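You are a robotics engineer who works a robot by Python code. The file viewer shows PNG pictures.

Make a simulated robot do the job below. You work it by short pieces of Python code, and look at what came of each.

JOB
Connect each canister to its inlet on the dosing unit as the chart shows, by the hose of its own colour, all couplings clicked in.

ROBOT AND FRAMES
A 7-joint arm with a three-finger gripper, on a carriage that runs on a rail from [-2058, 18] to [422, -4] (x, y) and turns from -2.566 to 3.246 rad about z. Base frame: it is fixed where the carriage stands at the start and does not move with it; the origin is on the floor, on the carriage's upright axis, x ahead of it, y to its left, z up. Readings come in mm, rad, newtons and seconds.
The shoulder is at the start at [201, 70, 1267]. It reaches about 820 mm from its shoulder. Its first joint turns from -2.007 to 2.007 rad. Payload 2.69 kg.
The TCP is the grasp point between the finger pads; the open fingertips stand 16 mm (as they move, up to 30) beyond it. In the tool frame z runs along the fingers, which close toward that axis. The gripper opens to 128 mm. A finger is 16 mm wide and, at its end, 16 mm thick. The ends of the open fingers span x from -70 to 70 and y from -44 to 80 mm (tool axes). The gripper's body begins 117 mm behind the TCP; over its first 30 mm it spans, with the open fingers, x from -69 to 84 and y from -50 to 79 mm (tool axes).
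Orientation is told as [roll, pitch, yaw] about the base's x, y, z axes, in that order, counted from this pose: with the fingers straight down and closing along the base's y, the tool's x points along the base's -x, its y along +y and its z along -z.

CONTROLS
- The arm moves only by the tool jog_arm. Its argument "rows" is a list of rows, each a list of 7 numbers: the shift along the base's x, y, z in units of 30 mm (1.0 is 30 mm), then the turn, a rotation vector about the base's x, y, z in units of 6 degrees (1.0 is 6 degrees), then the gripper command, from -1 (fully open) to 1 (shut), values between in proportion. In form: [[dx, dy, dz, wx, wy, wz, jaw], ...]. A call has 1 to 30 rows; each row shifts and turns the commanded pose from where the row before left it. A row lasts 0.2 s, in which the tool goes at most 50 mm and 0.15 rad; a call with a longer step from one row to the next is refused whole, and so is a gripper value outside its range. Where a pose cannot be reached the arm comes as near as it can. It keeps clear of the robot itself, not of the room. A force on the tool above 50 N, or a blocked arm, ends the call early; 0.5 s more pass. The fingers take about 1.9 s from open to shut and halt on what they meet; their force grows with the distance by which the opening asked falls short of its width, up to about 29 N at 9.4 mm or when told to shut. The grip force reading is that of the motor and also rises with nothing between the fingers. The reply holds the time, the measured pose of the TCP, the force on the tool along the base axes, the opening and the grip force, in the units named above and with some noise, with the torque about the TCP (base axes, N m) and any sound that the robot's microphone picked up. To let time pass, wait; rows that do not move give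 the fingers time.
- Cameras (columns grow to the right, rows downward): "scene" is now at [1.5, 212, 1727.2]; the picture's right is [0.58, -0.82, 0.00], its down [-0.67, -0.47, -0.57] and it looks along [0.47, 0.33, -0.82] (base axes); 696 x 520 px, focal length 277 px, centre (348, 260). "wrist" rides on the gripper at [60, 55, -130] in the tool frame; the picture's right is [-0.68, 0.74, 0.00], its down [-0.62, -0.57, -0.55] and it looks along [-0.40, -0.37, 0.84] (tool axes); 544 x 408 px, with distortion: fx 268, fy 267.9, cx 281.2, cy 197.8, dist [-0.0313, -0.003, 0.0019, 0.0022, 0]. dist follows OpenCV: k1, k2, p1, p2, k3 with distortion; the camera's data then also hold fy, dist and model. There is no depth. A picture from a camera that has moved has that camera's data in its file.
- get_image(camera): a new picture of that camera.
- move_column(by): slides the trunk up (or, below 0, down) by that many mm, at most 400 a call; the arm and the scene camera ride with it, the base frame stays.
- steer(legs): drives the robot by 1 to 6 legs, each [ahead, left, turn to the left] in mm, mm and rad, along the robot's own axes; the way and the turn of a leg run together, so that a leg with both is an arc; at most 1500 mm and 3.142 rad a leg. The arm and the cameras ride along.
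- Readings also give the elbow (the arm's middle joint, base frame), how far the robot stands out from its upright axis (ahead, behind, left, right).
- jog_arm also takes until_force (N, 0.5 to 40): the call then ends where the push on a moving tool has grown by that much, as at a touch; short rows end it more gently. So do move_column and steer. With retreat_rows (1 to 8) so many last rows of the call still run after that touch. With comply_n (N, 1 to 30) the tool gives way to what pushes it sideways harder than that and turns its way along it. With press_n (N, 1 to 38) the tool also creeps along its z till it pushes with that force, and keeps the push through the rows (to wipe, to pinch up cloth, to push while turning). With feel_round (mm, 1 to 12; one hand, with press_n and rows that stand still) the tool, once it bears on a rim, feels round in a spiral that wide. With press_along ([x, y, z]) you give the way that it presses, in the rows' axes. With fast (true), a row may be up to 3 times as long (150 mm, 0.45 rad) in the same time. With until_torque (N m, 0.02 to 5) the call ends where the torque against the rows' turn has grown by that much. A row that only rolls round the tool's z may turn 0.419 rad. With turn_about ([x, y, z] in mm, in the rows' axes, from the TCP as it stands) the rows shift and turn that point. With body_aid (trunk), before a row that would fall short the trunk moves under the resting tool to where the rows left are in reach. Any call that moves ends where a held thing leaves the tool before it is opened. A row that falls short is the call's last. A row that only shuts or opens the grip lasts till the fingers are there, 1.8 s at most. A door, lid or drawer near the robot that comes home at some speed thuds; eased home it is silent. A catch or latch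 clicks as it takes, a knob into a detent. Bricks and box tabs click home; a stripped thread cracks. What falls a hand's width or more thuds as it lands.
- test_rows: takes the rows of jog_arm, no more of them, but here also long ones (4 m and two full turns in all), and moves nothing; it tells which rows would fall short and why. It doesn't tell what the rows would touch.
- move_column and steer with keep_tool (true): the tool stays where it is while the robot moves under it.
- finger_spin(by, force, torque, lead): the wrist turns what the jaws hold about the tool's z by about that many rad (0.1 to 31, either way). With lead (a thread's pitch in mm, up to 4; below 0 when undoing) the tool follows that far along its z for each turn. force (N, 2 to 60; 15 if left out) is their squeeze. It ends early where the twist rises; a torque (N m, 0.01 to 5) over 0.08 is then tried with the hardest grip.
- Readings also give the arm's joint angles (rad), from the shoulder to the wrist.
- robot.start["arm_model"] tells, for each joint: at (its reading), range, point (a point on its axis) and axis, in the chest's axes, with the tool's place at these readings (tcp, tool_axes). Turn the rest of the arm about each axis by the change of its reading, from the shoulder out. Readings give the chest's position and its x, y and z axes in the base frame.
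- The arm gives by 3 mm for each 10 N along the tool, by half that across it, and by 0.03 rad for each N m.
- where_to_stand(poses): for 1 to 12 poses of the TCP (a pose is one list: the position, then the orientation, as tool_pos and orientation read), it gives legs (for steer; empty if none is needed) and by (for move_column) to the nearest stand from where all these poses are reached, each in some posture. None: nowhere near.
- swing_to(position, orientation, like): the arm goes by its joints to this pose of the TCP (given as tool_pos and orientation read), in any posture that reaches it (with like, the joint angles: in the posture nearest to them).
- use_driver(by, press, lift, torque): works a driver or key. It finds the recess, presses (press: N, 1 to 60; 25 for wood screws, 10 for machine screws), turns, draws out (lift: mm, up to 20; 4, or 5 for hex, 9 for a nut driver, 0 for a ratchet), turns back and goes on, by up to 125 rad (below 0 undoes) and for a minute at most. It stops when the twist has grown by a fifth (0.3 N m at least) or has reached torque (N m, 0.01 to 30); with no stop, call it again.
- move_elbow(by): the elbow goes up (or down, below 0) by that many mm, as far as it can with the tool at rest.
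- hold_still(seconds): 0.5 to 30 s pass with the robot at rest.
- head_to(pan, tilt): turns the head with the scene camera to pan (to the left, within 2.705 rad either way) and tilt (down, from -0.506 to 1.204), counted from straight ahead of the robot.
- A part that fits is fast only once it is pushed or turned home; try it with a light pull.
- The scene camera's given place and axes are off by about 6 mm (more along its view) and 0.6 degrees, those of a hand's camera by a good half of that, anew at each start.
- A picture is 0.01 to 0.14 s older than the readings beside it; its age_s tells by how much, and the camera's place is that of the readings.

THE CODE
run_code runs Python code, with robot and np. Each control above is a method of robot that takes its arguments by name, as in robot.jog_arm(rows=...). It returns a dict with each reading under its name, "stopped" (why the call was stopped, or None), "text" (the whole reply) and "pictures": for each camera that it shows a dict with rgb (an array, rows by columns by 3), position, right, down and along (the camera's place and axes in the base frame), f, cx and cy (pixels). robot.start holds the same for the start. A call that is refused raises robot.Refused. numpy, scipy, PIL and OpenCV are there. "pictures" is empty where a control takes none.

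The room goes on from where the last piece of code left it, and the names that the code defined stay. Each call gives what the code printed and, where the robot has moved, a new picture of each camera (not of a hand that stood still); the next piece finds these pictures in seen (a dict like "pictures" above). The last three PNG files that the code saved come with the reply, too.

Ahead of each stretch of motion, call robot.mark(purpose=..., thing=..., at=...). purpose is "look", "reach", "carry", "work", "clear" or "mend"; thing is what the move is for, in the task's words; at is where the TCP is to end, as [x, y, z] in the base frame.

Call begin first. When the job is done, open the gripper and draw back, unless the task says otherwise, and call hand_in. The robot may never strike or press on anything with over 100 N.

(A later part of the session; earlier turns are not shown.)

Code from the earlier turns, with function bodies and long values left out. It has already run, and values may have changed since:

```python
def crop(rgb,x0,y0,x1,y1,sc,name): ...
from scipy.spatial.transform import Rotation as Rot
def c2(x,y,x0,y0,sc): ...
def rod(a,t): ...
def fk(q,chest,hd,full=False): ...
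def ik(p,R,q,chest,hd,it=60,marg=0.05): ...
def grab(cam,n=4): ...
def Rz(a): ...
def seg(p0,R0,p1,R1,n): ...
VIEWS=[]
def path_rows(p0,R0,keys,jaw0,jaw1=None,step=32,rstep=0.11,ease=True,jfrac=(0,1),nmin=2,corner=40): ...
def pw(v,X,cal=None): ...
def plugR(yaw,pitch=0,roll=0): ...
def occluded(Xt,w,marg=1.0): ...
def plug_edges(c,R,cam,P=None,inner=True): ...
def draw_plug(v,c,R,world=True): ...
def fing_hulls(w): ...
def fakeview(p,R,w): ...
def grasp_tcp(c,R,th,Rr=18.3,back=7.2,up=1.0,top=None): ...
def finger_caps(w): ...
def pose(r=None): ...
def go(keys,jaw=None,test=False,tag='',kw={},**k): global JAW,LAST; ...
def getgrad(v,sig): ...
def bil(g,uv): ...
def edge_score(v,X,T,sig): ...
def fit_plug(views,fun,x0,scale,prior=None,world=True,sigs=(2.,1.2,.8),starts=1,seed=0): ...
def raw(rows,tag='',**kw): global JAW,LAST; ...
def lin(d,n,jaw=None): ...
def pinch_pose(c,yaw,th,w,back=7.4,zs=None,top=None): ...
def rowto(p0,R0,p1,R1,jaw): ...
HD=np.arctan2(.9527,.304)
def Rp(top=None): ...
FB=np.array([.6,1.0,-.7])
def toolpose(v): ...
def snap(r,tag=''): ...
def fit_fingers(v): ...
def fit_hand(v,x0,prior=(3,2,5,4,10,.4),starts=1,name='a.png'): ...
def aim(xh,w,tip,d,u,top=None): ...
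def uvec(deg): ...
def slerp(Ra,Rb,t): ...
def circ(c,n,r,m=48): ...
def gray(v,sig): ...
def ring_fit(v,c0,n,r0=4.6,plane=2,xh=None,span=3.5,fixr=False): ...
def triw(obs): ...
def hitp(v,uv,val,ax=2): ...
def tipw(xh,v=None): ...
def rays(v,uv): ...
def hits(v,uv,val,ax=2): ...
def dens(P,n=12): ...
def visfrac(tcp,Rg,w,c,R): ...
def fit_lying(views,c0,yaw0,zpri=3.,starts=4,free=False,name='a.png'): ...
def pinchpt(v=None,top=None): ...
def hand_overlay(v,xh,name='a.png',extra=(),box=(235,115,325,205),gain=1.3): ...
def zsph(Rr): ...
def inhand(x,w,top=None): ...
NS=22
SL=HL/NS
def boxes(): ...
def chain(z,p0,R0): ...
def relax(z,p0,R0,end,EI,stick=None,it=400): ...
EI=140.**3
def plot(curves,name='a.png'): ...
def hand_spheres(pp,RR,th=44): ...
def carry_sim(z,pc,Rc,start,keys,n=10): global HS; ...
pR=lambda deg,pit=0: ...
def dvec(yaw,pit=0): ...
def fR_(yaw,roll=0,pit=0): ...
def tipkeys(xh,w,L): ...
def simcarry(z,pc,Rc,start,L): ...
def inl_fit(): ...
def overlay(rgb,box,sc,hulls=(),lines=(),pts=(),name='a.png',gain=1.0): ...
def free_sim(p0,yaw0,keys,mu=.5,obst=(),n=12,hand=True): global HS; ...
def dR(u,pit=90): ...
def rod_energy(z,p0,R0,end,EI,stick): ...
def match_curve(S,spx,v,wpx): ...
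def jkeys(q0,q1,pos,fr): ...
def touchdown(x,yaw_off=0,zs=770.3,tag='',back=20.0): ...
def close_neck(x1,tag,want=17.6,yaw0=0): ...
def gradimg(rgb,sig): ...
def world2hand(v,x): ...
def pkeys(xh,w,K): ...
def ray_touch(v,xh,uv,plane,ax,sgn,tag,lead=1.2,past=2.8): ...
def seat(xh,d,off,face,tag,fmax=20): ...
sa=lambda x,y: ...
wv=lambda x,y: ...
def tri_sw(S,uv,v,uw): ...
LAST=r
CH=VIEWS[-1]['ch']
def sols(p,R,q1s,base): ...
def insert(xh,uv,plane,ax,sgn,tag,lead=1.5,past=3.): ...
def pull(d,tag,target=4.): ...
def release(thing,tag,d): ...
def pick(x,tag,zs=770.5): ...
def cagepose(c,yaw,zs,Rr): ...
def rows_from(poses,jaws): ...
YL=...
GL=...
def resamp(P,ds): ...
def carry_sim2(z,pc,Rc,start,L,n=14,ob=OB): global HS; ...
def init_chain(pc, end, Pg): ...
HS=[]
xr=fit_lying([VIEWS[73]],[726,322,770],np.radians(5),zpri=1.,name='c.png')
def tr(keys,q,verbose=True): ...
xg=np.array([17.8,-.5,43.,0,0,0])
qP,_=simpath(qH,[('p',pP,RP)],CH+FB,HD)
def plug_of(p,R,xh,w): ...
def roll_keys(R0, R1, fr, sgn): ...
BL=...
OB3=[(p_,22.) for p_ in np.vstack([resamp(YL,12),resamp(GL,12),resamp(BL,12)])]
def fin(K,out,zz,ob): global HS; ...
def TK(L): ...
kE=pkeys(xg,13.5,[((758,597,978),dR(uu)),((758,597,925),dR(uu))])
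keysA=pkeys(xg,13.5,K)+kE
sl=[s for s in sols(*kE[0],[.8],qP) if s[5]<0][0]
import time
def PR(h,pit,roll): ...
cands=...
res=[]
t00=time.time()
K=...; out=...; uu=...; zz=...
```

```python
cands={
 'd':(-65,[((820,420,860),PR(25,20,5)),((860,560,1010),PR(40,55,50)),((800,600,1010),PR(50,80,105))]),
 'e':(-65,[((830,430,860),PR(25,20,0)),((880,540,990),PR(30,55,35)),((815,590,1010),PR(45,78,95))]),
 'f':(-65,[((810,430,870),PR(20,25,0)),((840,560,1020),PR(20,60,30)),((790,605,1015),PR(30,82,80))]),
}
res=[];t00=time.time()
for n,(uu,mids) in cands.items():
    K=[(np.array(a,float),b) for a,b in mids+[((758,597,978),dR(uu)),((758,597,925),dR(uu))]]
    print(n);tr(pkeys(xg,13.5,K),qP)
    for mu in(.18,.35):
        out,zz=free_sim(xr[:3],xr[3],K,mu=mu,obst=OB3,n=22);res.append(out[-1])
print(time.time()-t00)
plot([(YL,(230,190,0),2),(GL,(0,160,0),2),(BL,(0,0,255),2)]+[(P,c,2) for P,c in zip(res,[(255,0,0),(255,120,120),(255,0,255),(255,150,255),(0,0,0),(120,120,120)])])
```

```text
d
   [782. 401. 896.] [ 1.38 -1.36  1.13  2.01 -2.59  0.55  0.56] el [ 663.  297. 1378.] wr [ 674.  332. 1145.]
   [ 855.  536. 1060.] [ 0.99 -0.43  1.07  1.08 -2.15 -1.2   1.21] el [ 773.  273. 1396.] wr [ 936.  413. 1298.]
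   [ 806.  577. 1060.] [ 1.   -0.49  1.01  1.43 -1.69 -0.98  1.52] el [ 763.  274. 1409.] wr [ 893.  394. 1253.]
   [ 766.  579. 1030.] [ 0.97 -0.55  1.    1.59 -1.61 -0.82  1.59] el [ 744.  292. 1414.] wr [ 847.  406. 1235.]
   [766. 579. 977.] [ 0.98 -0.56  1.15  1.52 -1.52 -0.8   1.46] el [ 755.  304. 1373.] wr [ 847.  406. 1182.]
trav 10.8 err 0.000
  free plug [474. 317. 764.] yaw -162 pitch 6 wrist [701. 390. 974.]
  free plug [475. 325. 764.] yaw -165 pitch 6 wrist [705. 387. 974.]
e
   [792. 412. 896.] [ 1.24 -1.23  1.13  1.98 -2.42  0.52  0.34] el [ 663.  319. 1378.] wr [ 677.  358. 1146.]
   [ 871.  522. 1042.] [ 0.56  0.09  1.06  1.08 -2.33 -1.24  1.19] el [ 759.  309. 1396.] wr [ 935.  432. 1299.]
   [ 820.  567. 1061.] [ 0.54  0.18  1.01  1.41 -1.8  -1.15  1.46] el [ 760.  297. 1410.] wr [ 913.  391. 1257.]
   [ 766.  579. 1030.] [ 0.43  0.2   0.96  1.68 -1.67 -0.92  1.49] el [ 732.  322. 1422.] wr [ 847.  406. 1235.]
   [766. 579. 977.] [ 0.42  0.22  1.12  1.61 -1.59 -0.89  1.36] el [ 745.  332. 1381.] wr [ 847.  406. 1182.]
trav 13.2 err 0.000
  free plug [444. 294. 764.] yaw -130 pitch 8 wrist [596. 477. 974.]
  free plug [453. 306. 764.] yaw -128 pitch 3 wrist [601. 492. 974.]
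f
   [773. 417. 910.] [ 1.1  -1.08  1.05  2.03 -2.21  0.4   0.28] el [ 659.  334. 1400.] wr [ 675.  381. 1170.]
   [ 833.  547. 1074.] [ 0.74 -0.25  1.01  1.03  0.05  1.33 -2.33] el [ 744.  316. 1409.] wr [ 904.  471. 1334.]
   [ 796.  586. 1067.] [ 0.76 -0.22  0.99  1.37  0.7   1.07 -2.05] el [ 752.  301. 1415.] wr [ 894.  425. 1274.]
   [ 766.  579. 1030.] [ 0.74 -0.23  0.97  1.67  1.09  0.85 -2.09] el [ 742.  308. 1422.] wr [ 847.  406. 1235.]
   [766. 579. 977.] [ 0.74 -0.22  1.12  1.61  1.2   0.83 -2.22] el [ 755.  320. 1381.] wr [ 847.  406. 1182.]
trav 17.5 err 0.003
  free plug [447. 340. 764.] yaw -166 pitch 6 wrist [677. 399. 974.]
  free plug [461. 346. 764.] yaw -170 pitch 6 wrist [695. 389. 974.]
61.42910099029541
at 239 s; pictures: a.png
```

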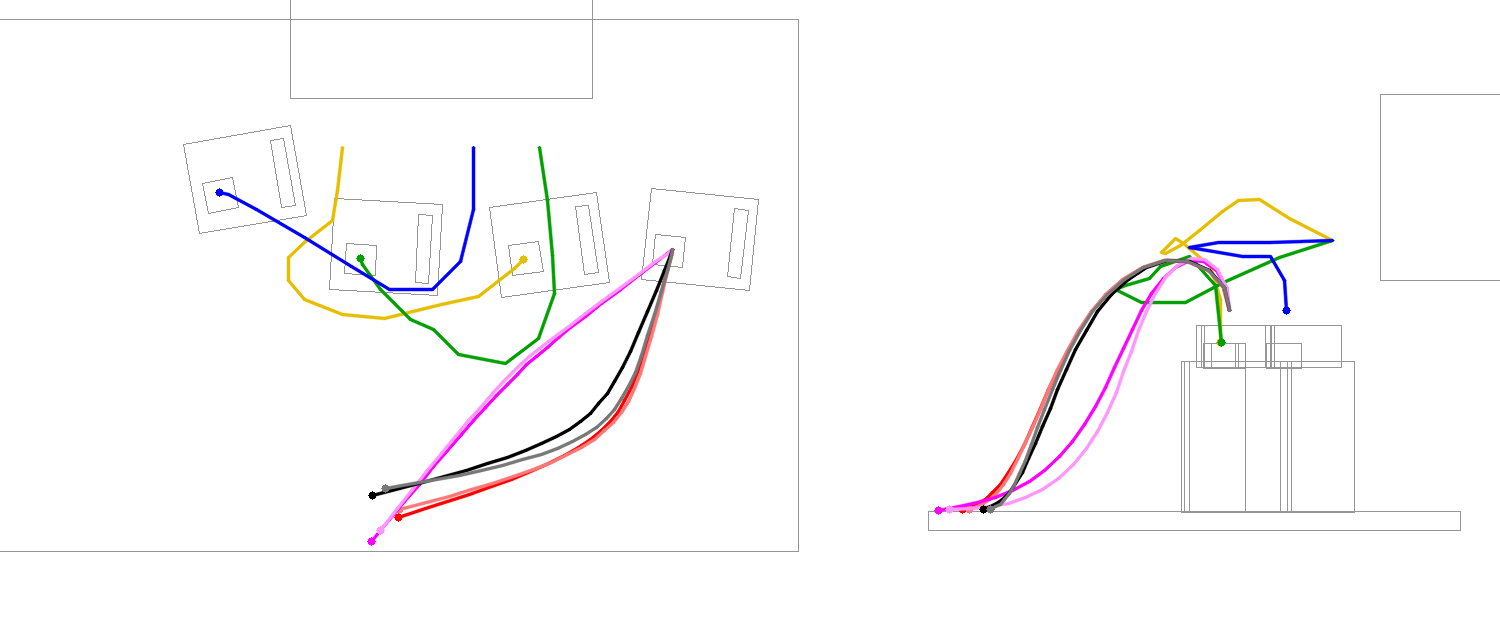

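```python
r=release('blue hose plug in inlet C','C',[0,1,0])
p,R=pose();zt=R[:,2]
pH,RH=pinch_pose(xr[:3],xr[3],43,27,back=34,zs=797,top=2)
keys=[(p-zt*50,R),(np.array([630,520,1125.]),slerp(R,RH,.55)),(np.array([705,385,975.]),slerp(R,RH,.92)),(pH,RH)]
tr(keys,np.array(LAST['joint angles']))
go(keys,test=True,step=36,corner=80)
```

```text
stopped=None | time_s=241.2 | tool_pos=[533.2, 690.3, 1070.1] | orientation=[0.337, 0.969, -1.581] | force=[-0.8, -0.3, -0.6] | torque=[0.02, -0.01, 0.0] | gripper_width=26.4 | finger_force=0.0 | joint angles=[0.588, -1.208, 0.918, 1.988, -2.553, 0.981, -0.693]
   >> ["joints allow a turn about the tool's z of: [5.061, -2.443]"]
   view 81 pose [ 533.83  690.87 1069.79]
   [ 517.  652. 1096.] [ 0.6  -1.31  0.78  2.16 -2.49  1.02 -0.69] el [ 454.  360. 1467.] wr [ 422.  435. 1246.]
   [ 630.  520. 1125.] [ 0.66 -1.39  0.6   2.38 -1.96  1.12 -0.3 ] el [ 471.  318. 1505.] wr [ 440.  385. 1281.]
   [705. 385. 975.] [ 1.   -1.6   1.08  2.32 -2.03  1.02  0.53] el [ 494.  353. 1393.] wr [ 501.  330. 1158.]
   [683. 312. 820.] [ 1.05 -1.82  1.63  1.99 -2.02  0.94  0.95] el [ 448.  343. 1234.] wr [ 481.  274. 1011.]
trav 6.0 err 0.000
22 rows; every row is in reach
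at 241 s; pictures: scene, wrist
```

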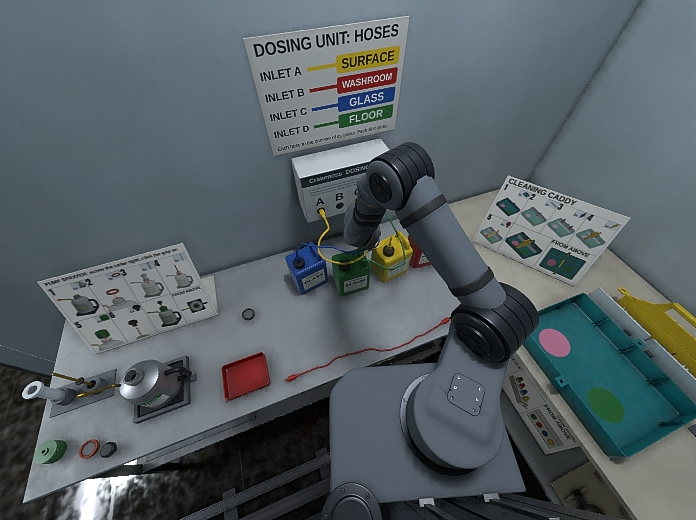

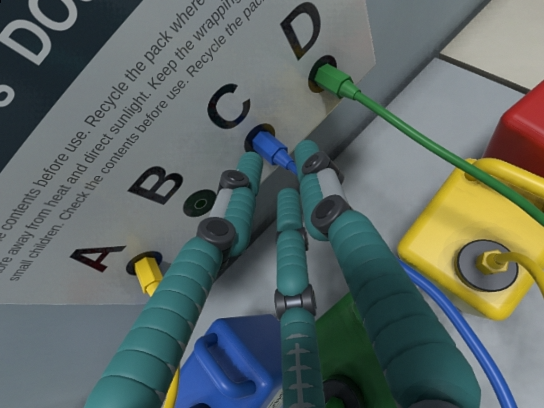

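```python
robot.mark(purpose='reach',thing='red hose plug',at=[float(a) for a in pH+[14,3,-26]])
r=go(keys,step=36,corner=80,tag='rfar hover')
v=VIEWS[-1]
xr1=fit_lying([v],xr[:3],xr[3],zpri=1.5)
print(pinchpt(),(xr1[:3]-pinchpt())@plugR(xr1[3]))
```

```text
stopped=None | time_s=246.1 | tool_pos=[680.8, 310.4, 820.9] | orientation=[-0.492, 0.69, 2.628] | force=[-0.5, -0.3, 0.0] | torque=[0.01, 0.04, 0.0] | gripper_width=26.4 | finger_force=0.1 | joint angles=[1.019, -1.803, 1.651, 1.984, -2.012, 0.932, 0.96]
   >> ["joints allow a turn about the tool's z of: [2.618, -4.363]"]
   view 82 err [-2.17 -0.29  0.9 ] [-0.1  -0.19  0.3 ] read-cam [ 0.22 -1.14 -0.  ]
plug [721.21 319.49 770.13] yaw 10.0 roll -0.7 pitch 0.0 score 4.88
[689.29 313.15 798.24] [ 32.53   0.71 -28.11]
at 246 s; pictures: scene, wrist, a.png
```

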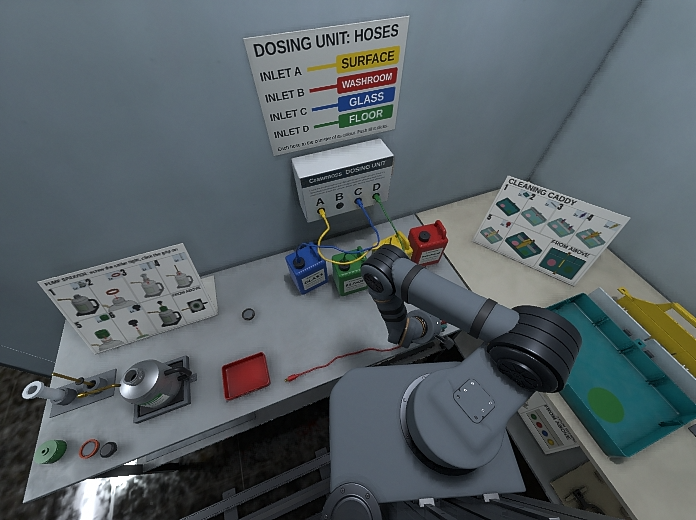

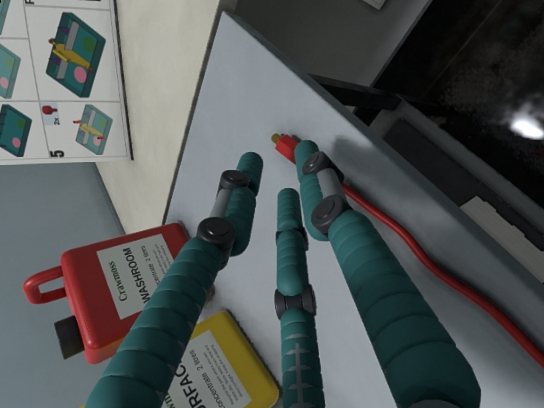

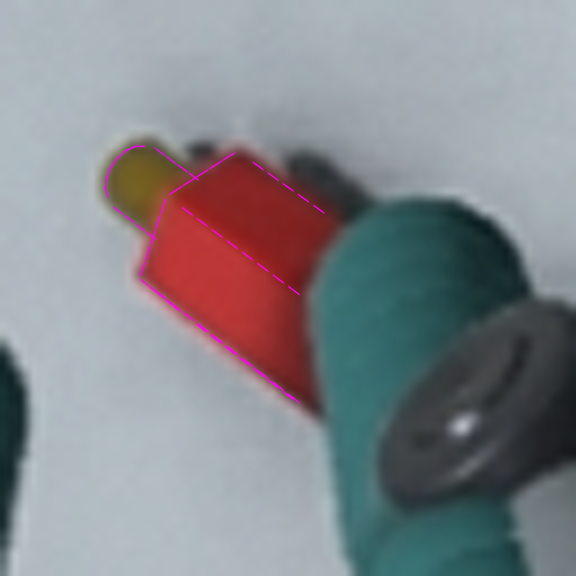

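```python
xh=pick(xr1,'rfar')
if xh is not None:
    w=VIEWS[-1]['w'];print(w,xh,tipw(xh))
```

```text
stopped=stopped in row 12: the force on the tool changed by as much as was asked; the commanded pose now lies on the row's line, as far along as the tool got | time_s=248.9 | tool_pos=[692.8, 313.0, 793.2] | orientation=[-0.488, 0.683, 2.612] | force=[0.0, 0.6, 0.5] | torque=[0.0, 0.02, 0.01] | gripper_width=26.4 | finger_force=0.1 | joint angles=[1.018, -1.728, 1.737, 1.869, -2.04, 0.948, 0.915]
   >> ["joints allow a turn about the tool's z of: [2.793, -4.189]", "stopped in row 12: the force on the tool changed by as much as was asked; the commanded pose now lies on the row's line, as far along as the tool got"]
   view 83 pose [693.15 314.34 793.08]
pinch [701.72 315.79 770.35]
plug [722.24 318.04 770.29] yaw 11.3 roll 4.1 pitch 1.2 score 4.60
back,lat [20.57 -1.8  -0.06]
stopped=None | time_s=250.5 | tool_pos=[694.6, 312.4, 791.2] | orientation=[-0.488, 0.683, 2.612] | force=[-1.1, -0.5, 0.3] | torque=[-0.01, -0.02, -0.01] | gripper_width=14.7 | finger_force=28.4 | joint angles=[1.023, -1.728, 1.745, 1.864, -2.047, 0.951, 0.918]
   >> ['mean force: [0.13, 0.13, 0.12]', "joints allow a turn about the tool's z of: [2.793, -4.189]"]
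   view 84 pose [694.92 312.68 791.09]
hand fit back,h,theta,yaw,roll,lat [17.34 -2.04 44.81 -0.72  2.38 -0.17] score 4.23 tip(tool) [17.96 -9.57 51.61]
14.7 [17.34 -2.04 44.81 -0.72  2.38 -0.17] (array([745.84, 320.64, 770.55]), array([0.99, 0.16, 0.03]))
at 251 s; pictures: scene, wrist, a.png
```

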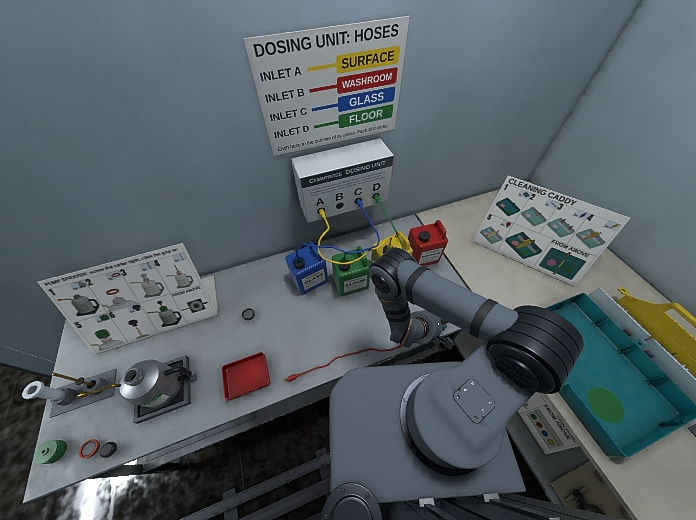

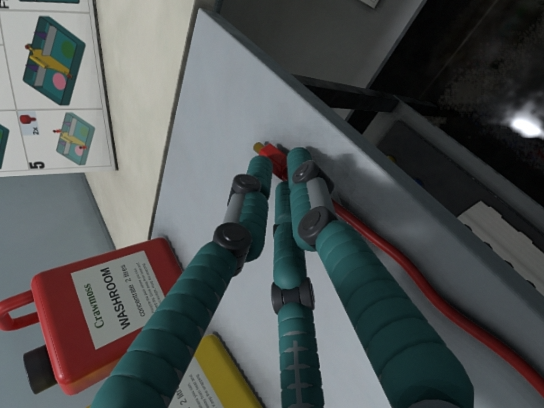

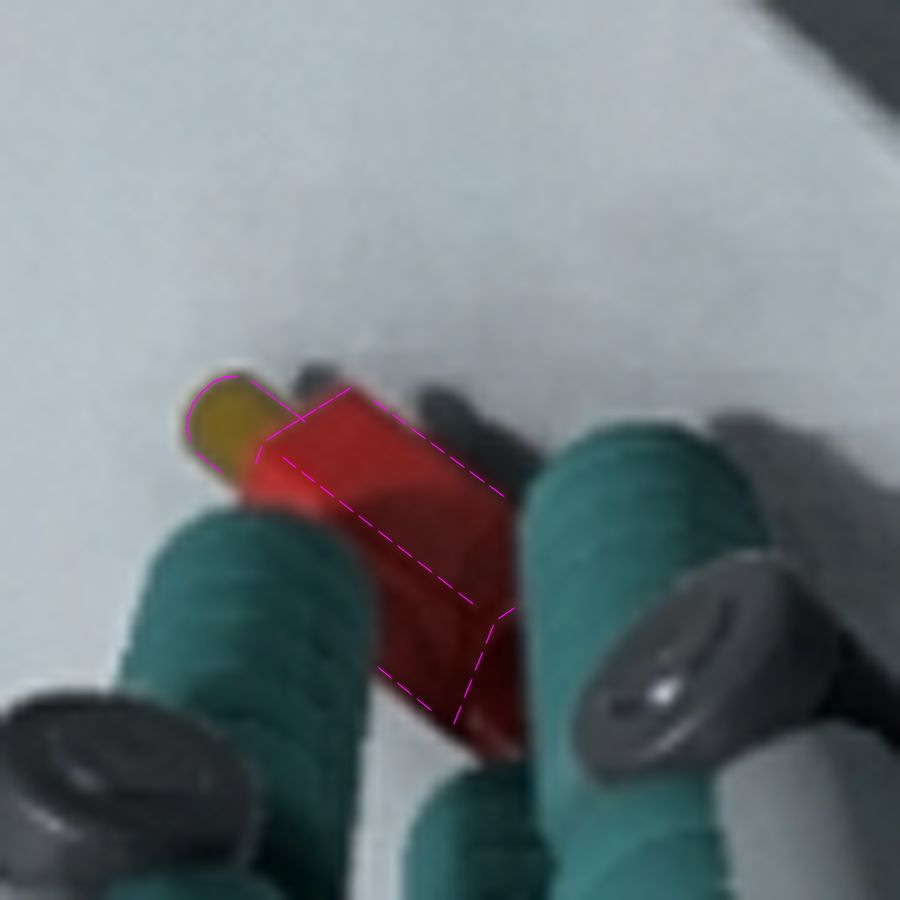

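```python
def tr_rows(rows,q,sub=3,log=False):
    p,R=fk(q,CH+FB,HD);tot=0;mx=0;Q=[];pk=0
    for r_ in rows:
        q0_=q.copy()
        for s in range(sub):
            p=p+np.array(r_[:3])*30/sub;R=Rot.from_rotvec(np.array(r_[3:6])*np.radians(6)/sub).as_matrix()@R
            qn,e=ik(p,R,q,CH+FB,HD,8);tot+=np.abs(qn-q).sum();q=qn;mx=max(mx,e)
        pk=max(pk,np.abs(q-q0_).max());Q.append(q)
    return tot,mx,pk,np.array(Q)
qn0=np.array(LAST['joint angles']);p,R=pose()
cR=np.array([760,598,936.5])
def mk(x):
    mids=[((x[0],x[1],x[2]),PR(x[3],x[4],x[5])),((x[6],x[7],x[8]),PR(x[9],x[10],x[11])),((x[12],x[13],x[14]),PR(x[15],x[16],x[17]))]
    return [(np.array(a,float),b) for a,b in mids+[(cR+[0,0,42],dR(x[18]))]]
xd=np.array([815,425,870,25,20,5, 850,560,1015,40,55,50, 797,600,1012,50,80,105,-65.])
sg=np.array([12,12,12,5,6,8, 12,10,8,6,6,10, 8,5,5,8,3,10,6.])
rng=np.random.default_rng(0);best=[]
t00=time.time()
for i in range(90):
    base=xd if (i<40 or not best) else best[0][1]
    x=base+(rng.normal(size=19)*sg*(1 if i<40 else .5) if i else 0)
    if np.abs((x-xd)/sg).max()>2.5: continue
    rows=path_rows(p,R,pkeys(xh,w,mk(x)),1,step=30,corner=90)
    tot,mx,pk,Q=tr_rows(rows,qn0)
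    best.append((tot+20*mx+5*pk,x,tot,mx,pk,len(rows),Q[-1]));best.sort(key=lambda b:b[0])
    if i==0:print('d',best[0][2:])
print(time.time()-t00)
for b in best[:3]:print(b[1].round(),b[2:])
xbest=best[0][1]
K=mk(xbest)+[(cR+[0,0,-12],dR(xbest[18]))]
res=[]
for mu in(.18,.35):
    out,zz=free_sim(xr1[:3],xr1[3],K,mu=mu,obst=OB3,n=22);res.append(out[-1])
plot([(YL,(230,190,0),2),(GL,(0,160,0),2),(BL,(0,0,255),2)]+[(P,(255,0,0),2) for P in res]+[(P,(255,150,150),1) for P in out[:-1]])
```

```text
d (np.float64(9.881125387323307), np.float64(7.861705912878216e-05), np.float64(0.23848369381532192), 26, array([ 1.04, -0.62,  1.03,  1.56, -1.55, -0.83,  1.53]))
30.618631839752197
[ 798.  442.  860.   19.   16.   -4.  858.  538. 1014.   42.   53.   59.  792.  591. 1018.   40.   82.  108.  -69.] (np.float64(8.897780347512043), np.float64(2.9736510225693792e-05), np.float64(0.1728283257936578), 28, array([ 0.88, -0.41,  0.98,  1.71, -1.42, -0.81,  1.38]))
[ 803.  435.  865.   25.   17.   -5.  858.  537. 1013.   41.   53.   62.  793.  592. 1019.   44.   83.  108.  -69.] (np.float64(8.866869055977975), np.float64(9.507350270998459e-05), np.float64(0.1806378960076399), 28, array([ 0.98, -0.56,  0.99,  1.69, -1.4 , -0.78,  1.4 ]))
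[ 799.  434.  872.   21.   18.   -7.  852.  538. 1015.   39.   54.   63.  788.  595. 1021.   41.   82.  112.  -71.] (np.float64(8.987584744543621), np.float64(4.1804392591903636e-05), np.float64(0.16723219349989144), 28, array([ 0.82, -0.35,  0.96,  1.78, -1.35, -0.79,  1.31]))
  free plug [437. 303. 764.] yaw -132 pitch 8 wrist [597. 480. 974.]
  free plug [447. 316. 764.] yaw -128 pitch 1 wrist [593. 504. 974.]
at 251 s; pictures: a.png
```

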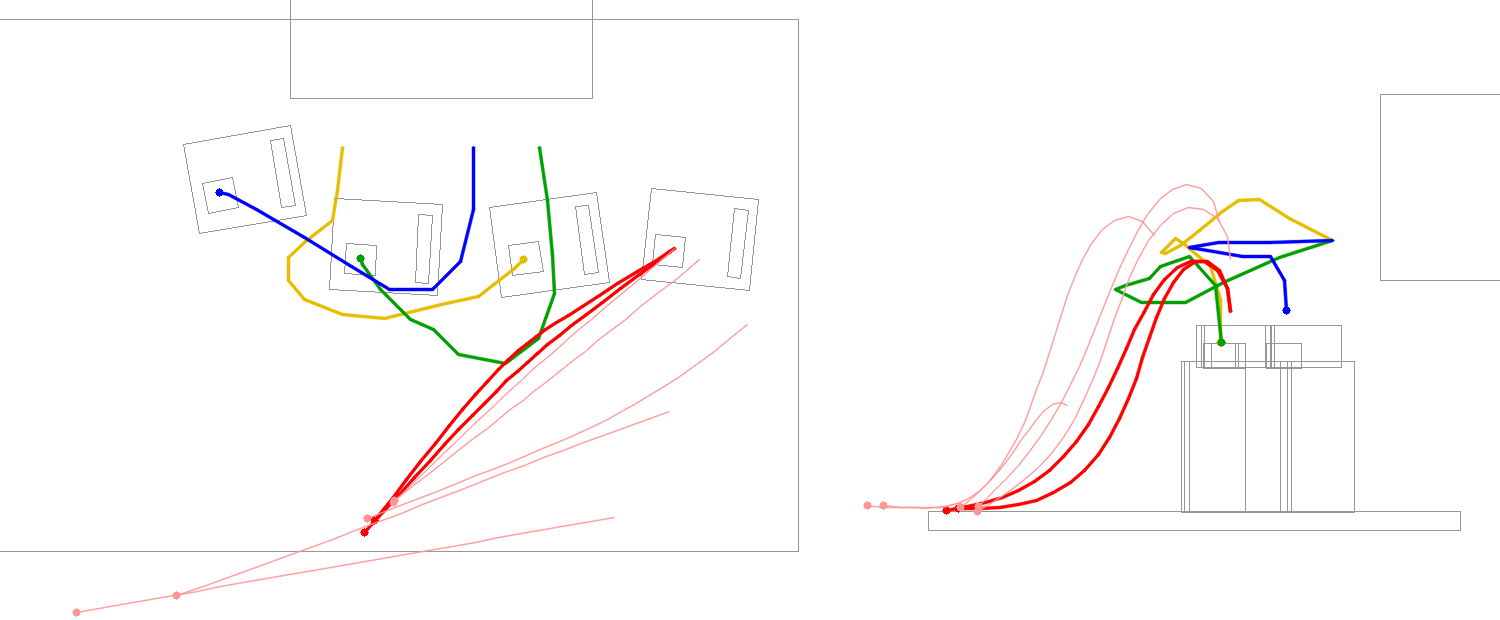

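```python
res=[]
xe=xd.copy();xe[9]=45;xe[11]=58;xe[15]=58;xe[16]=76;xe[17]=115
for x in (xbest,xd,xe):
    K=mk(x)+[(cR+[0,0,-12],dR(x[18]))]
    rows=path_rows(p,R,pkeys(xh,w,mk(x)),1,step=30,corner=90);print(tr_rows(rows,qn0)[:3])
    for mu in(.18,.35):
        out,zz=free_sim(xr1[:3],np.radians(-1.3),K,mu=mu,obst=OB3,n=22);res.append(out[-1])
plot([(YL,(230,190,0),2),(GL,(0,160,0),2),(BL,(0,0,255),2)]+[(P,c,2) for P,c in zip(res,[(255,0,0),(255,120,120),(255,0,255),(255,150,255),(0,0,0),(120,120,120)])]+[(P,(150,150,150),1) for P in out[:-1]])
```

```text
(np.float64(8.897780347512043), np.float64(2.9736510225693792e-05), np.float64(0.1728283257936578))
  free plug [442. 361. 764.] yaw -171 pitch 6 wrist [677. 398. 974.]
  free plug [441. 372. 764.] yaw -174 pitch 6 wrist [677. 397. 974.]
(np.float64(9.881125387323307), np.float64(7.861705912878216e-05), np.float64(0.23848369381532192))
  free plug [445. 358. 764.] yaw -170 pitch 6 wrist [680. 397. 974.]
  free plug [442. 369. 764.] yaw -173 pitch 6 wrist [679. 397. 974.]
(np.float64(10.172222267514972), np.float64(9.838346032665414e-05), np.float64(0.26320526402862765))
  free plug [445. 350. 764.] yaw -168 pitch 6 wrist [678. 399. 974.]
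  free plug [441. 364. 764.] yaw -171 pitch 6 wrist [676. 399. 974.]
at 251 s; pictures: a.png
```

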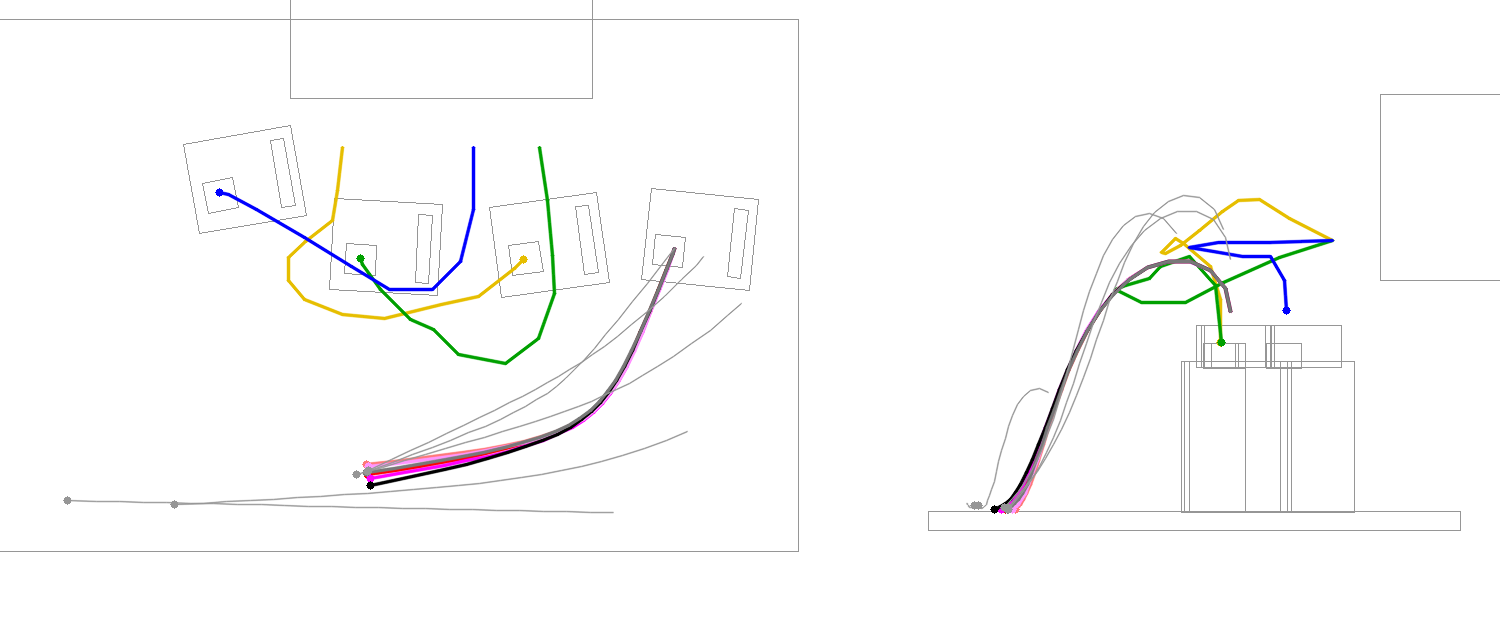

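```python
keys=pkeys(xh,w,mk(xbest))
robot.mark(purpose='carry',thing='red hose plug to red canister',at=[float(a) for a in keys[-1][0]-[0,0,33]])
r=go(keys,step=30,corner=90,tag='rcap 40')
v=VIEWS[-1];w=v['w']
xh=fit_hand(v,xh,prior=(.8,.8,4,4,10,.4),name='a.png');print(tipw(xh))
uR,cR1,_=ring_fit(v,cR,[0,0,1],r0=5.,xh=xh,span=9,fixr=True)
t1=tipw(xh)[0];ez=np.array([0,0,1.])
u=uR.astype(int);overlay(v['rgb'],(u[0]-30,u[1]-30,u[0]+30,u[1]+30),12,[],[pw(v,circ(cR1,ez,5.)[0]),pw(v,circ(t1,ez,3.35)[0])],name='b.png',gain=2.0)
```

```text
stopped=None | time_s=256.6 | tool_pos=[766.9, 577.3, 1031.5] | orientation=[0.439, -0.665, 1.274] | force=[-0.5, -0.4, -0.3] | torque=[-0.01, -0.02, 0.0] | gripper_width=14.4 | finger_force=28.9 | joint angles=[0.866, -0.403, 0.967, 1.724, -1.421, -0.799, 1.372]
   >> ["joints allow a turn about the tool's z of: [1.571, -5.76]"]
   view 85 err [0.32 0.62 2.13] [-0.07 -0.44 -0.21] read-cam [-1.5  -0.91 -0.08]
hand fit back,h,theta,yaw,roll,lat [17.35 -1.95 45.81  0.27  1.29 -0.09] score 4.81 tip(tool) [ 18.14 -10.6   51.03]
(array([761.85, 598.05, 980.5 ]), array([ 0.03, -0.01, -1.  ]))
ring [762.08 598.27 936.5 ] r 5.12 score 15.4 vis 1.00
at 257 s; pictures: scene, wrist, a.png, b.png
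```

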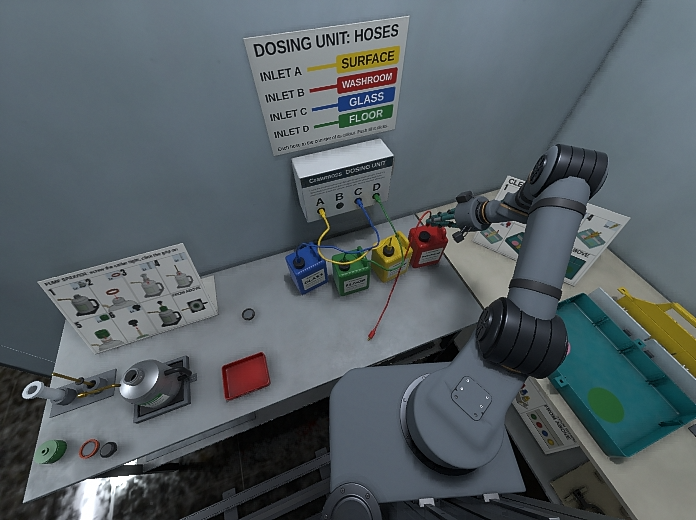

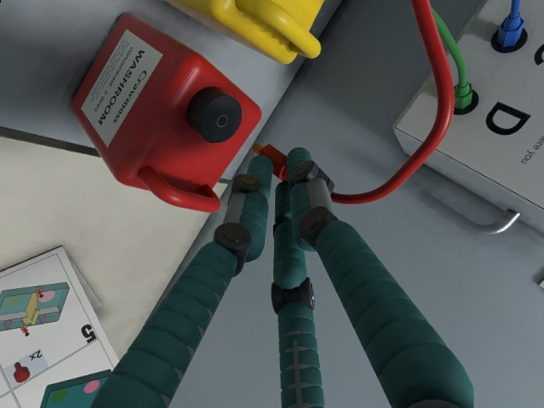

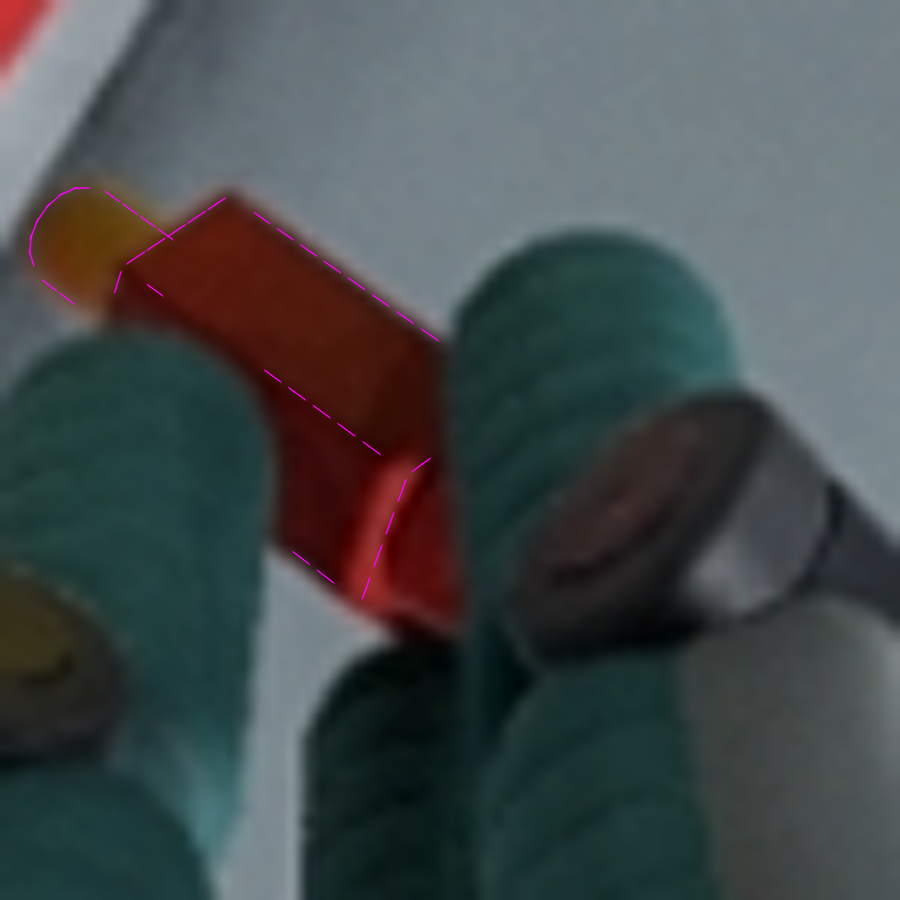

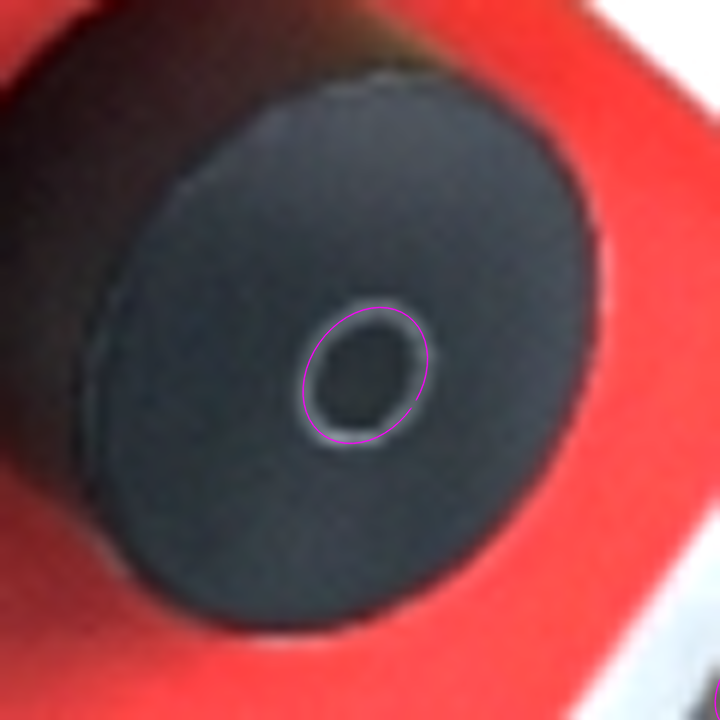

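```python
S=grab('scene',3);crop(S['rgb'],340,190,480,350,6,'a.png')
```

```text
at 257 s; pictures: a.png
```

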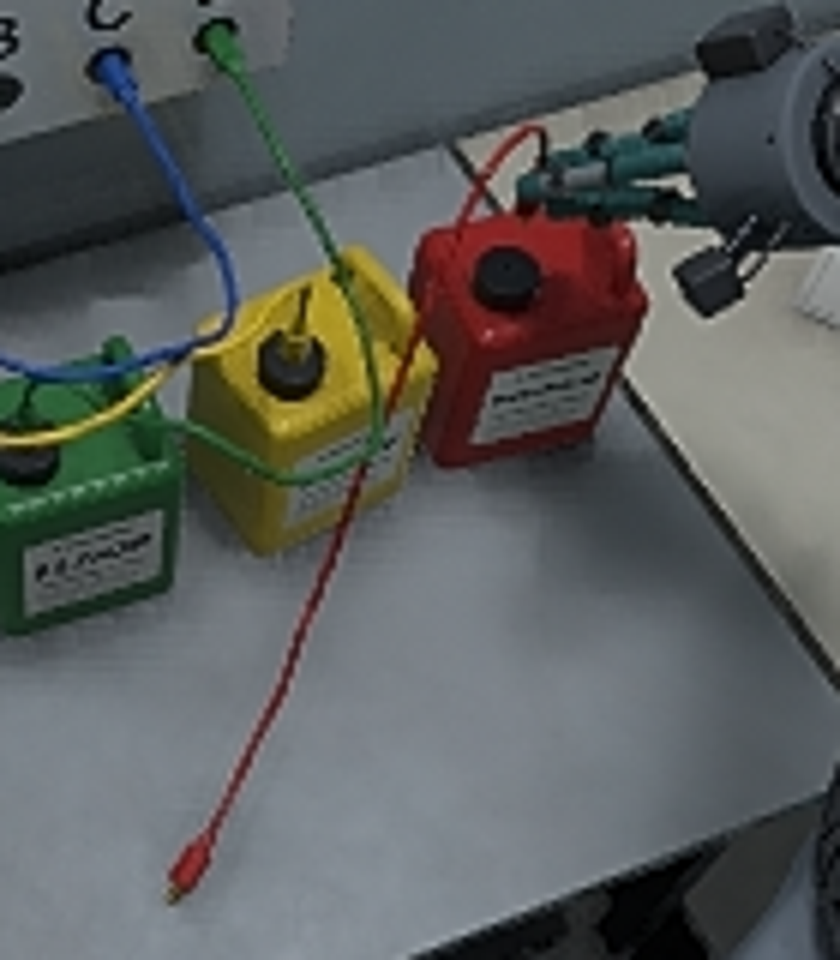

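```python
for a,zs in [((172,897),(766,)),((190,868),(770,772)),((212,832),(775,782)),((280,695),(790,820,850)),((335,550),(850,890,920)),((390,410),(930,970,1000))]:
    uv=c2(*a,340,190,6);print(a,[hits(S,uv,z).round() for z in zs])
match_curve(S,[c2(*a,340,190,6) for a in [(545,150),(530,128),(490,170),(460,230),(430,300),(390,410)]],v,[(330,198),(360,199),(390,186),(420,157),(442,125),(446,95),(438,55),(420,0)])
```

```text
(172, 897) [array([434., 360., 766.])]
(190, 868) [array([450., 371., 770.]), array([450., 371., 772.])]
(212, 832) [array([470., 385., 775.]), array([469., 383., 782.])]
(280, 695) [array([543., 446., 790.]), array([534., 434., 820.]), array([525., 422., 850.])]
(335, 550) [array([599., 499., 850.]), array([584., 479., 890.]), array([572., 464., 920.])]
(390, 410) [array([642., 535., 930.]), array([623., 511., 970.]), array([ 609.,  494., 1000.])]
[430. 215.] [([729.0, 570.0, 1082.0], 0.9)]
[428. 211.] [([735.0, 593.0, 1076.0], 0.1)]
[421. 218.] [([695.0, 569.0, 1081.0], 0.1)]
[416. 228.] [([672.0, 553.0, 1058.0], 1.0)]
[411. 240.] [([650.0, 535.0, 1029.0], 32.2)]
[405. 258.] [([614.0, 500.0, 989.0], 95.8)]
at 257 s; pictures: none, as the robot has not moved
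```

```python
def cont_sim(z,start,keys,mu,ob,n=12):
    global HS
    flip=Rz(np.pi);pp,R=start;P=chain(z,pp,R@flip)[0];out=[]
    for t,R1 in keys:
        p1=np.array(t,float)-R1[:,0]*48;m=max(4,int(np.linalg.norm(p1-pp)/n+Rot.from_matrix(R1@R.T).magnitude()/.08))
        for a,b in seg(pp,R,p1,R1,m):
            HS=list(ob)+hand_spheres(a,b);z=relax(z,a,b@flip,None,EI,stick=(P,mu),it=80);P=chain(z,a,b@flip)[0]
        pp,R=a,b;out.append(P)
    HS=[];d=P[-1]-P[-2];c=P[-2]+d/30*25;yw=np.arctan2(d[1],d[0])
    print('  free plug',c.round(),'yaw %.0f pitch %.0f'%(np.degrees(yw),np.degrees(np.arcsin(-d[2]/30))),'wrist',(c-plugR(yw)[:,0]*238+[0,0,210]).round())
    return out,z
def init_free(pp,R,Pg):
    Pg=resamp(np.array(Pg,float),1.);print('len',len(Pg),NS*SL+30);Pg=Pg[np.linspace(0,len(Pg)-1,NS+2).astype(int)]
    R=R@Rz(np.pi);z=[]
    for d in np.diff(Pg,axis=0):
        d=d/np.linalg.norm(d);dl=R.T@d;ax=np.cross([1,0,0],dl);rv=ax/(np.linalg.norm(ax)+1e-9)*np.arccos(np.clip(dl[0],-1,1));z.append(rv);R=R@Rot.from_rotvec(rv).as_matrix()
    return np.array(z).ravel(),Pg
R0_=dR(-69);pp0=np.array([762,598,980.5])+[0,0,48]
z0,Pg=init_free(pp0,R0_,[pp0,(755,595,1058),(735,590,1078),(695,569,1081),(672,553,1055),(645,533,980),(605,500,870),(543,446,795),(470,385,775),(446,368,771)])
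P_=chain(z0,pp0,R0_@Rz(np.pi))[0];P_[-1]=Pg[-1];P_[-1,2]=760
HS=[]
for i in range(2):z0=relax(z0,pp0,R0_@Rz(np.pi),None,EI,stick=(P_,.3),it=200)
Pi=chain(z0,pp0,R0_@Rz(np.pi))[0];print(Pi[-1].round())
res=[Pi]
for tilt,off in((0,0),(15,0),(25,0),(25,25)):
    uv_=uvec(-55)
    K=[(cR1+[0,0,14]+uv_*off,dR(-55,90+tilt)),(cR1+[0,0,9],dR(-50)),(cR1+[0,0,-12],dR(-50))]
    print(tilt,off)
    for mu in(.18,.35):
        out,zz=cont_sim(z0,(pp0,R0_),K,mu,[]);res.append(out[-1])
    tr(pkeys(xh,w,K),np.array(LAST['joint angles']))
plot([(YL,(230,190,0),2),(GL,(0,160,0),2),(BL,(0,0,255),2)]+[(P,c,1) for P,c in zip(res,[(0,200,200),(255,0,0),(255,120,120),(255,0,255),(255,150,255),(0,0,0),(120,120,120),(150,80,0),(200,140,50)])])
```

```text
len 585 575.0
[446. 368. 763.]
0 0
  free plug [432. 360. 764.] yaw -120 pitch 7 wrist [550. 566. 974.]
  free plug [443. 369. 764.] yaw -115 pitch 6 wrist [544. 585. 974.]
   [ 775.  580. 1001.] [ 0.82 -0.29  1.17  1.35 -1.73 -1.06  1.63] el [ 769.  307. 1366.] wr [ 891.  416. 1196.]
   [776. 582. 996.] [ 0.8  -0.25  1.24  1.2  -1.8  -1.17  1.72] el [ 773.  312. 1347.] wr [ 906.  428. 1191.]
   [776. 582. 975.] [ 0.79 -0.25  1.3   1.16 -1.79 -1.16  1.7 ] el [ 775.  314. 1329.] wr [ 906.  428. 1170.]
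trav 2.3 err 0.000
15 0
  free plug [448. 360. 764.] yaw -171 pitch 6 wrist [683. 397. 974.]
  free plug [450. 366. 764.] yaw -173 pitch 6 wrist [686. 395. 974.]
   [782. 570. 994.] [ 0.89 -0.26  1.37  1.21 -1.47 -1.34  1.53] el [ 799.  281. 1310.] wr [ 923.  371. 1130.]
   [776. 582. 996.] [ 0.82 -0.28  1.25  1.19 -1.8  -1.17  1.73] el [ 773.  310. 1346.] wr [ 906.  428. 1191.]
   [776. 582. 975.] [ 0.81 -0.27  1.31  1.15 -1.79 -1.16  1.71] el [ 775.  313. 1329.] wr [ 906.  428. 1170.]
trav 3.0 err 0.000
25 0
  free plug [481. 353. 764.] yaw -173 pitch 5 wrist [717. 383. 974.]
  free plug [456. 365. 764.] yaw -174 pitch 5 wrist [693. 391. 974.]
   [786. 565. 987.] [ 0.91 -0.22  1.55  1.02 -1.33 -1.56  1.57] el [ 808.  265. 1257.] wr [ 938.  348. 1079.]
   [776. 582. 996.] [ 0.83 -0.3   1.25  1.19 -1.8  -1.17  1.74] el [ 773.  309. 1345.] wr [ 906.  428. 1191.]
   [776. 582. 975.] [ 0.83 -0.29  1.31  1.15 -1.79 -1.16  1.71] el [ 775.  312. 1328.] wr [ 906.  428. 1170.]
trav 4.5 err 0.000
25 25
  free plug [492. 347. 764.] yaw -172 pitch 5 wrist [728. 380. 974.]
  free plug [460. 364. 764.] yaw -174 pitch 5 wrist [697. 390. 974.]
   [800. 544. 987.] [ 0.94 -0.2   1.56  1.   -1.36 -1.6   1.6 ] el [ 817.  249. 1255.] wr [ 953.  328. 1079.]
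   [776. 582. 996.] [ 0.83 -0.3   1.25  1.18 -1.8  -1.17  1.74] el [ 773.  309. 1345.] wr [ 906.  428. 1191.]
   [776. 582. 975.] [ 0.83 -0.3   1.31  1.14 -1.79 -1.16  1.71] el [ 775.  312. 1328.] wr [ 906.  428. 1170.]
trav 4.7 err 0.000
at 257 s; pictures: a.png
```

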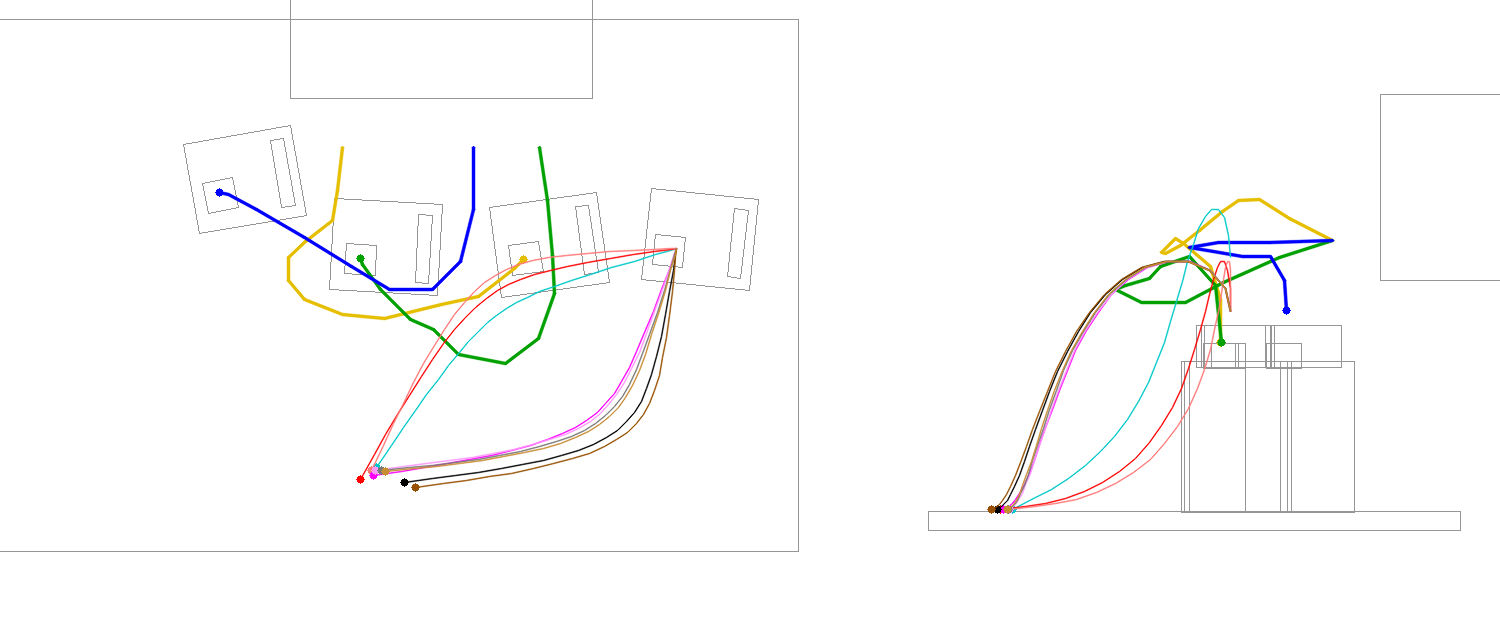

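```python
K=[(cR1+[0,0,32],dR(-60,102)),(cR1+[0,0,15],dR(-54,107))]
keys=pkeys(xh,w,K)
robot.mark(purpose='carry',thing='red hose plug to red canister',at=[776,582,996])
r=go(keys,step=10,rstep=.07,corner=30,tag='rcap lean')
crop(r['pictures']['scene']['rgb'],340,190,480,350,6,'a.png')
```

```text
stopped=None | time_s=258.8 | tool_pos=[781.7, 568.9, 991.1] | orientation=[0.784, -0.877, 1.288] | force=[-0.3, 0.3, 0.9] | torque=[0.03, 0.0, 0.01] | gripper_width=14.4 | finger_force=29.4 | joint angles=[0.885, -0.237, 1.44, 1.129, -1.45, -1.41, 1.557]
   >> ["joints allow a turn about the tool's z of: [1.396, -5.236]"]
   view 86 err [-1.29  0.42 -2.67] [ 0.21  0.36 -0.09] read-cam [-0.23 -0.92  0.26]
Traceback (most recent call last):
  File "code147", line 6, in <module>
    crop(r['pictures']['scene']['rgb'],340,190,480,350,6,'a.png')
         ~~~~~~~~~~~~~^^^^^^^^^
KeyError: 'scene'
at 259 s; pictures: scene, wrist
```

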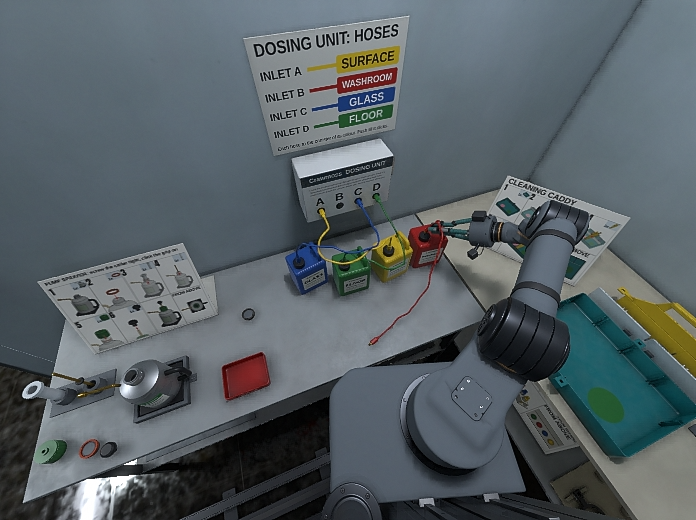

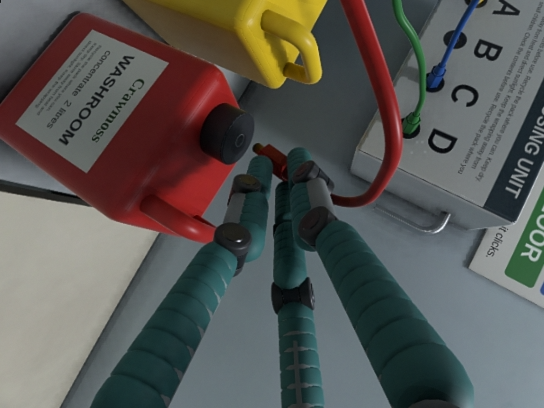

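```python
keys=pkeys(xh,w,[(cR1+[0,0,9.5],dR(-52))])
r=go(keys,step=8,rstep=.06,tag='rcap 9')
v=VIEWS[-1];w=v['w']
xh=fit_hand(v,xh,prior=(.6,.6,4,4,10,.4),name='a.png');print(tipw(xh))
uR,cR2,_=ring_fit(v,cR1,[0,0,1],r0=5.,xh=xh,span=4,fixr=True)
t1=tipw(xh)[0]
u=uR.astype(int);overlay(v['rgb'],(u[0]-30,u[1]-30,u[0]+30,u[1]+30),12,[],[pw(v,circ(cR2,ez,5.)[0]),pw(v,circ(t1,ez,3.35)[0])],name='b.png',gain=2.0)
```

```text
stopped=None | time_s=261.8 | tool_pos=[776.1, 579.1, 997.0] | orientation=[0.473, -0.664, 1.55] | force=[0.2, 0.0, -0.6] | torque=[0.01, -0.05, 0.01] | gripper_width=14.4 | finger_force=28.6 | joint angles=[0.82, -0.288, 1.229, 1.243, -1.782, -1.122, 1.691]
   >> ["joints allow a turn about the tool's z of: [1.222, -5.411]"]
   view 87 err [ 0.33 -0.67  0.49] [-0.19 -0.34  0.39] read-cam [ 0.08 -1.29 -0.13]
hand fit back,h,theta,yaw,roll,lat [17.28 -1.9  44.85  0.31  0.96 -0.11] score 3.98 tip(tool) [ 17.69 -10.34  51.41]
(array([762.2 , 597.85, 946.46]), array([-0.  ,  0.01, -1.  ]))
ring [761.04 598.52 936.5 ] r 4.95 score 11.1 vis 1.00
at 262 s; pictures: scene, wrist, a.png, b.png
```

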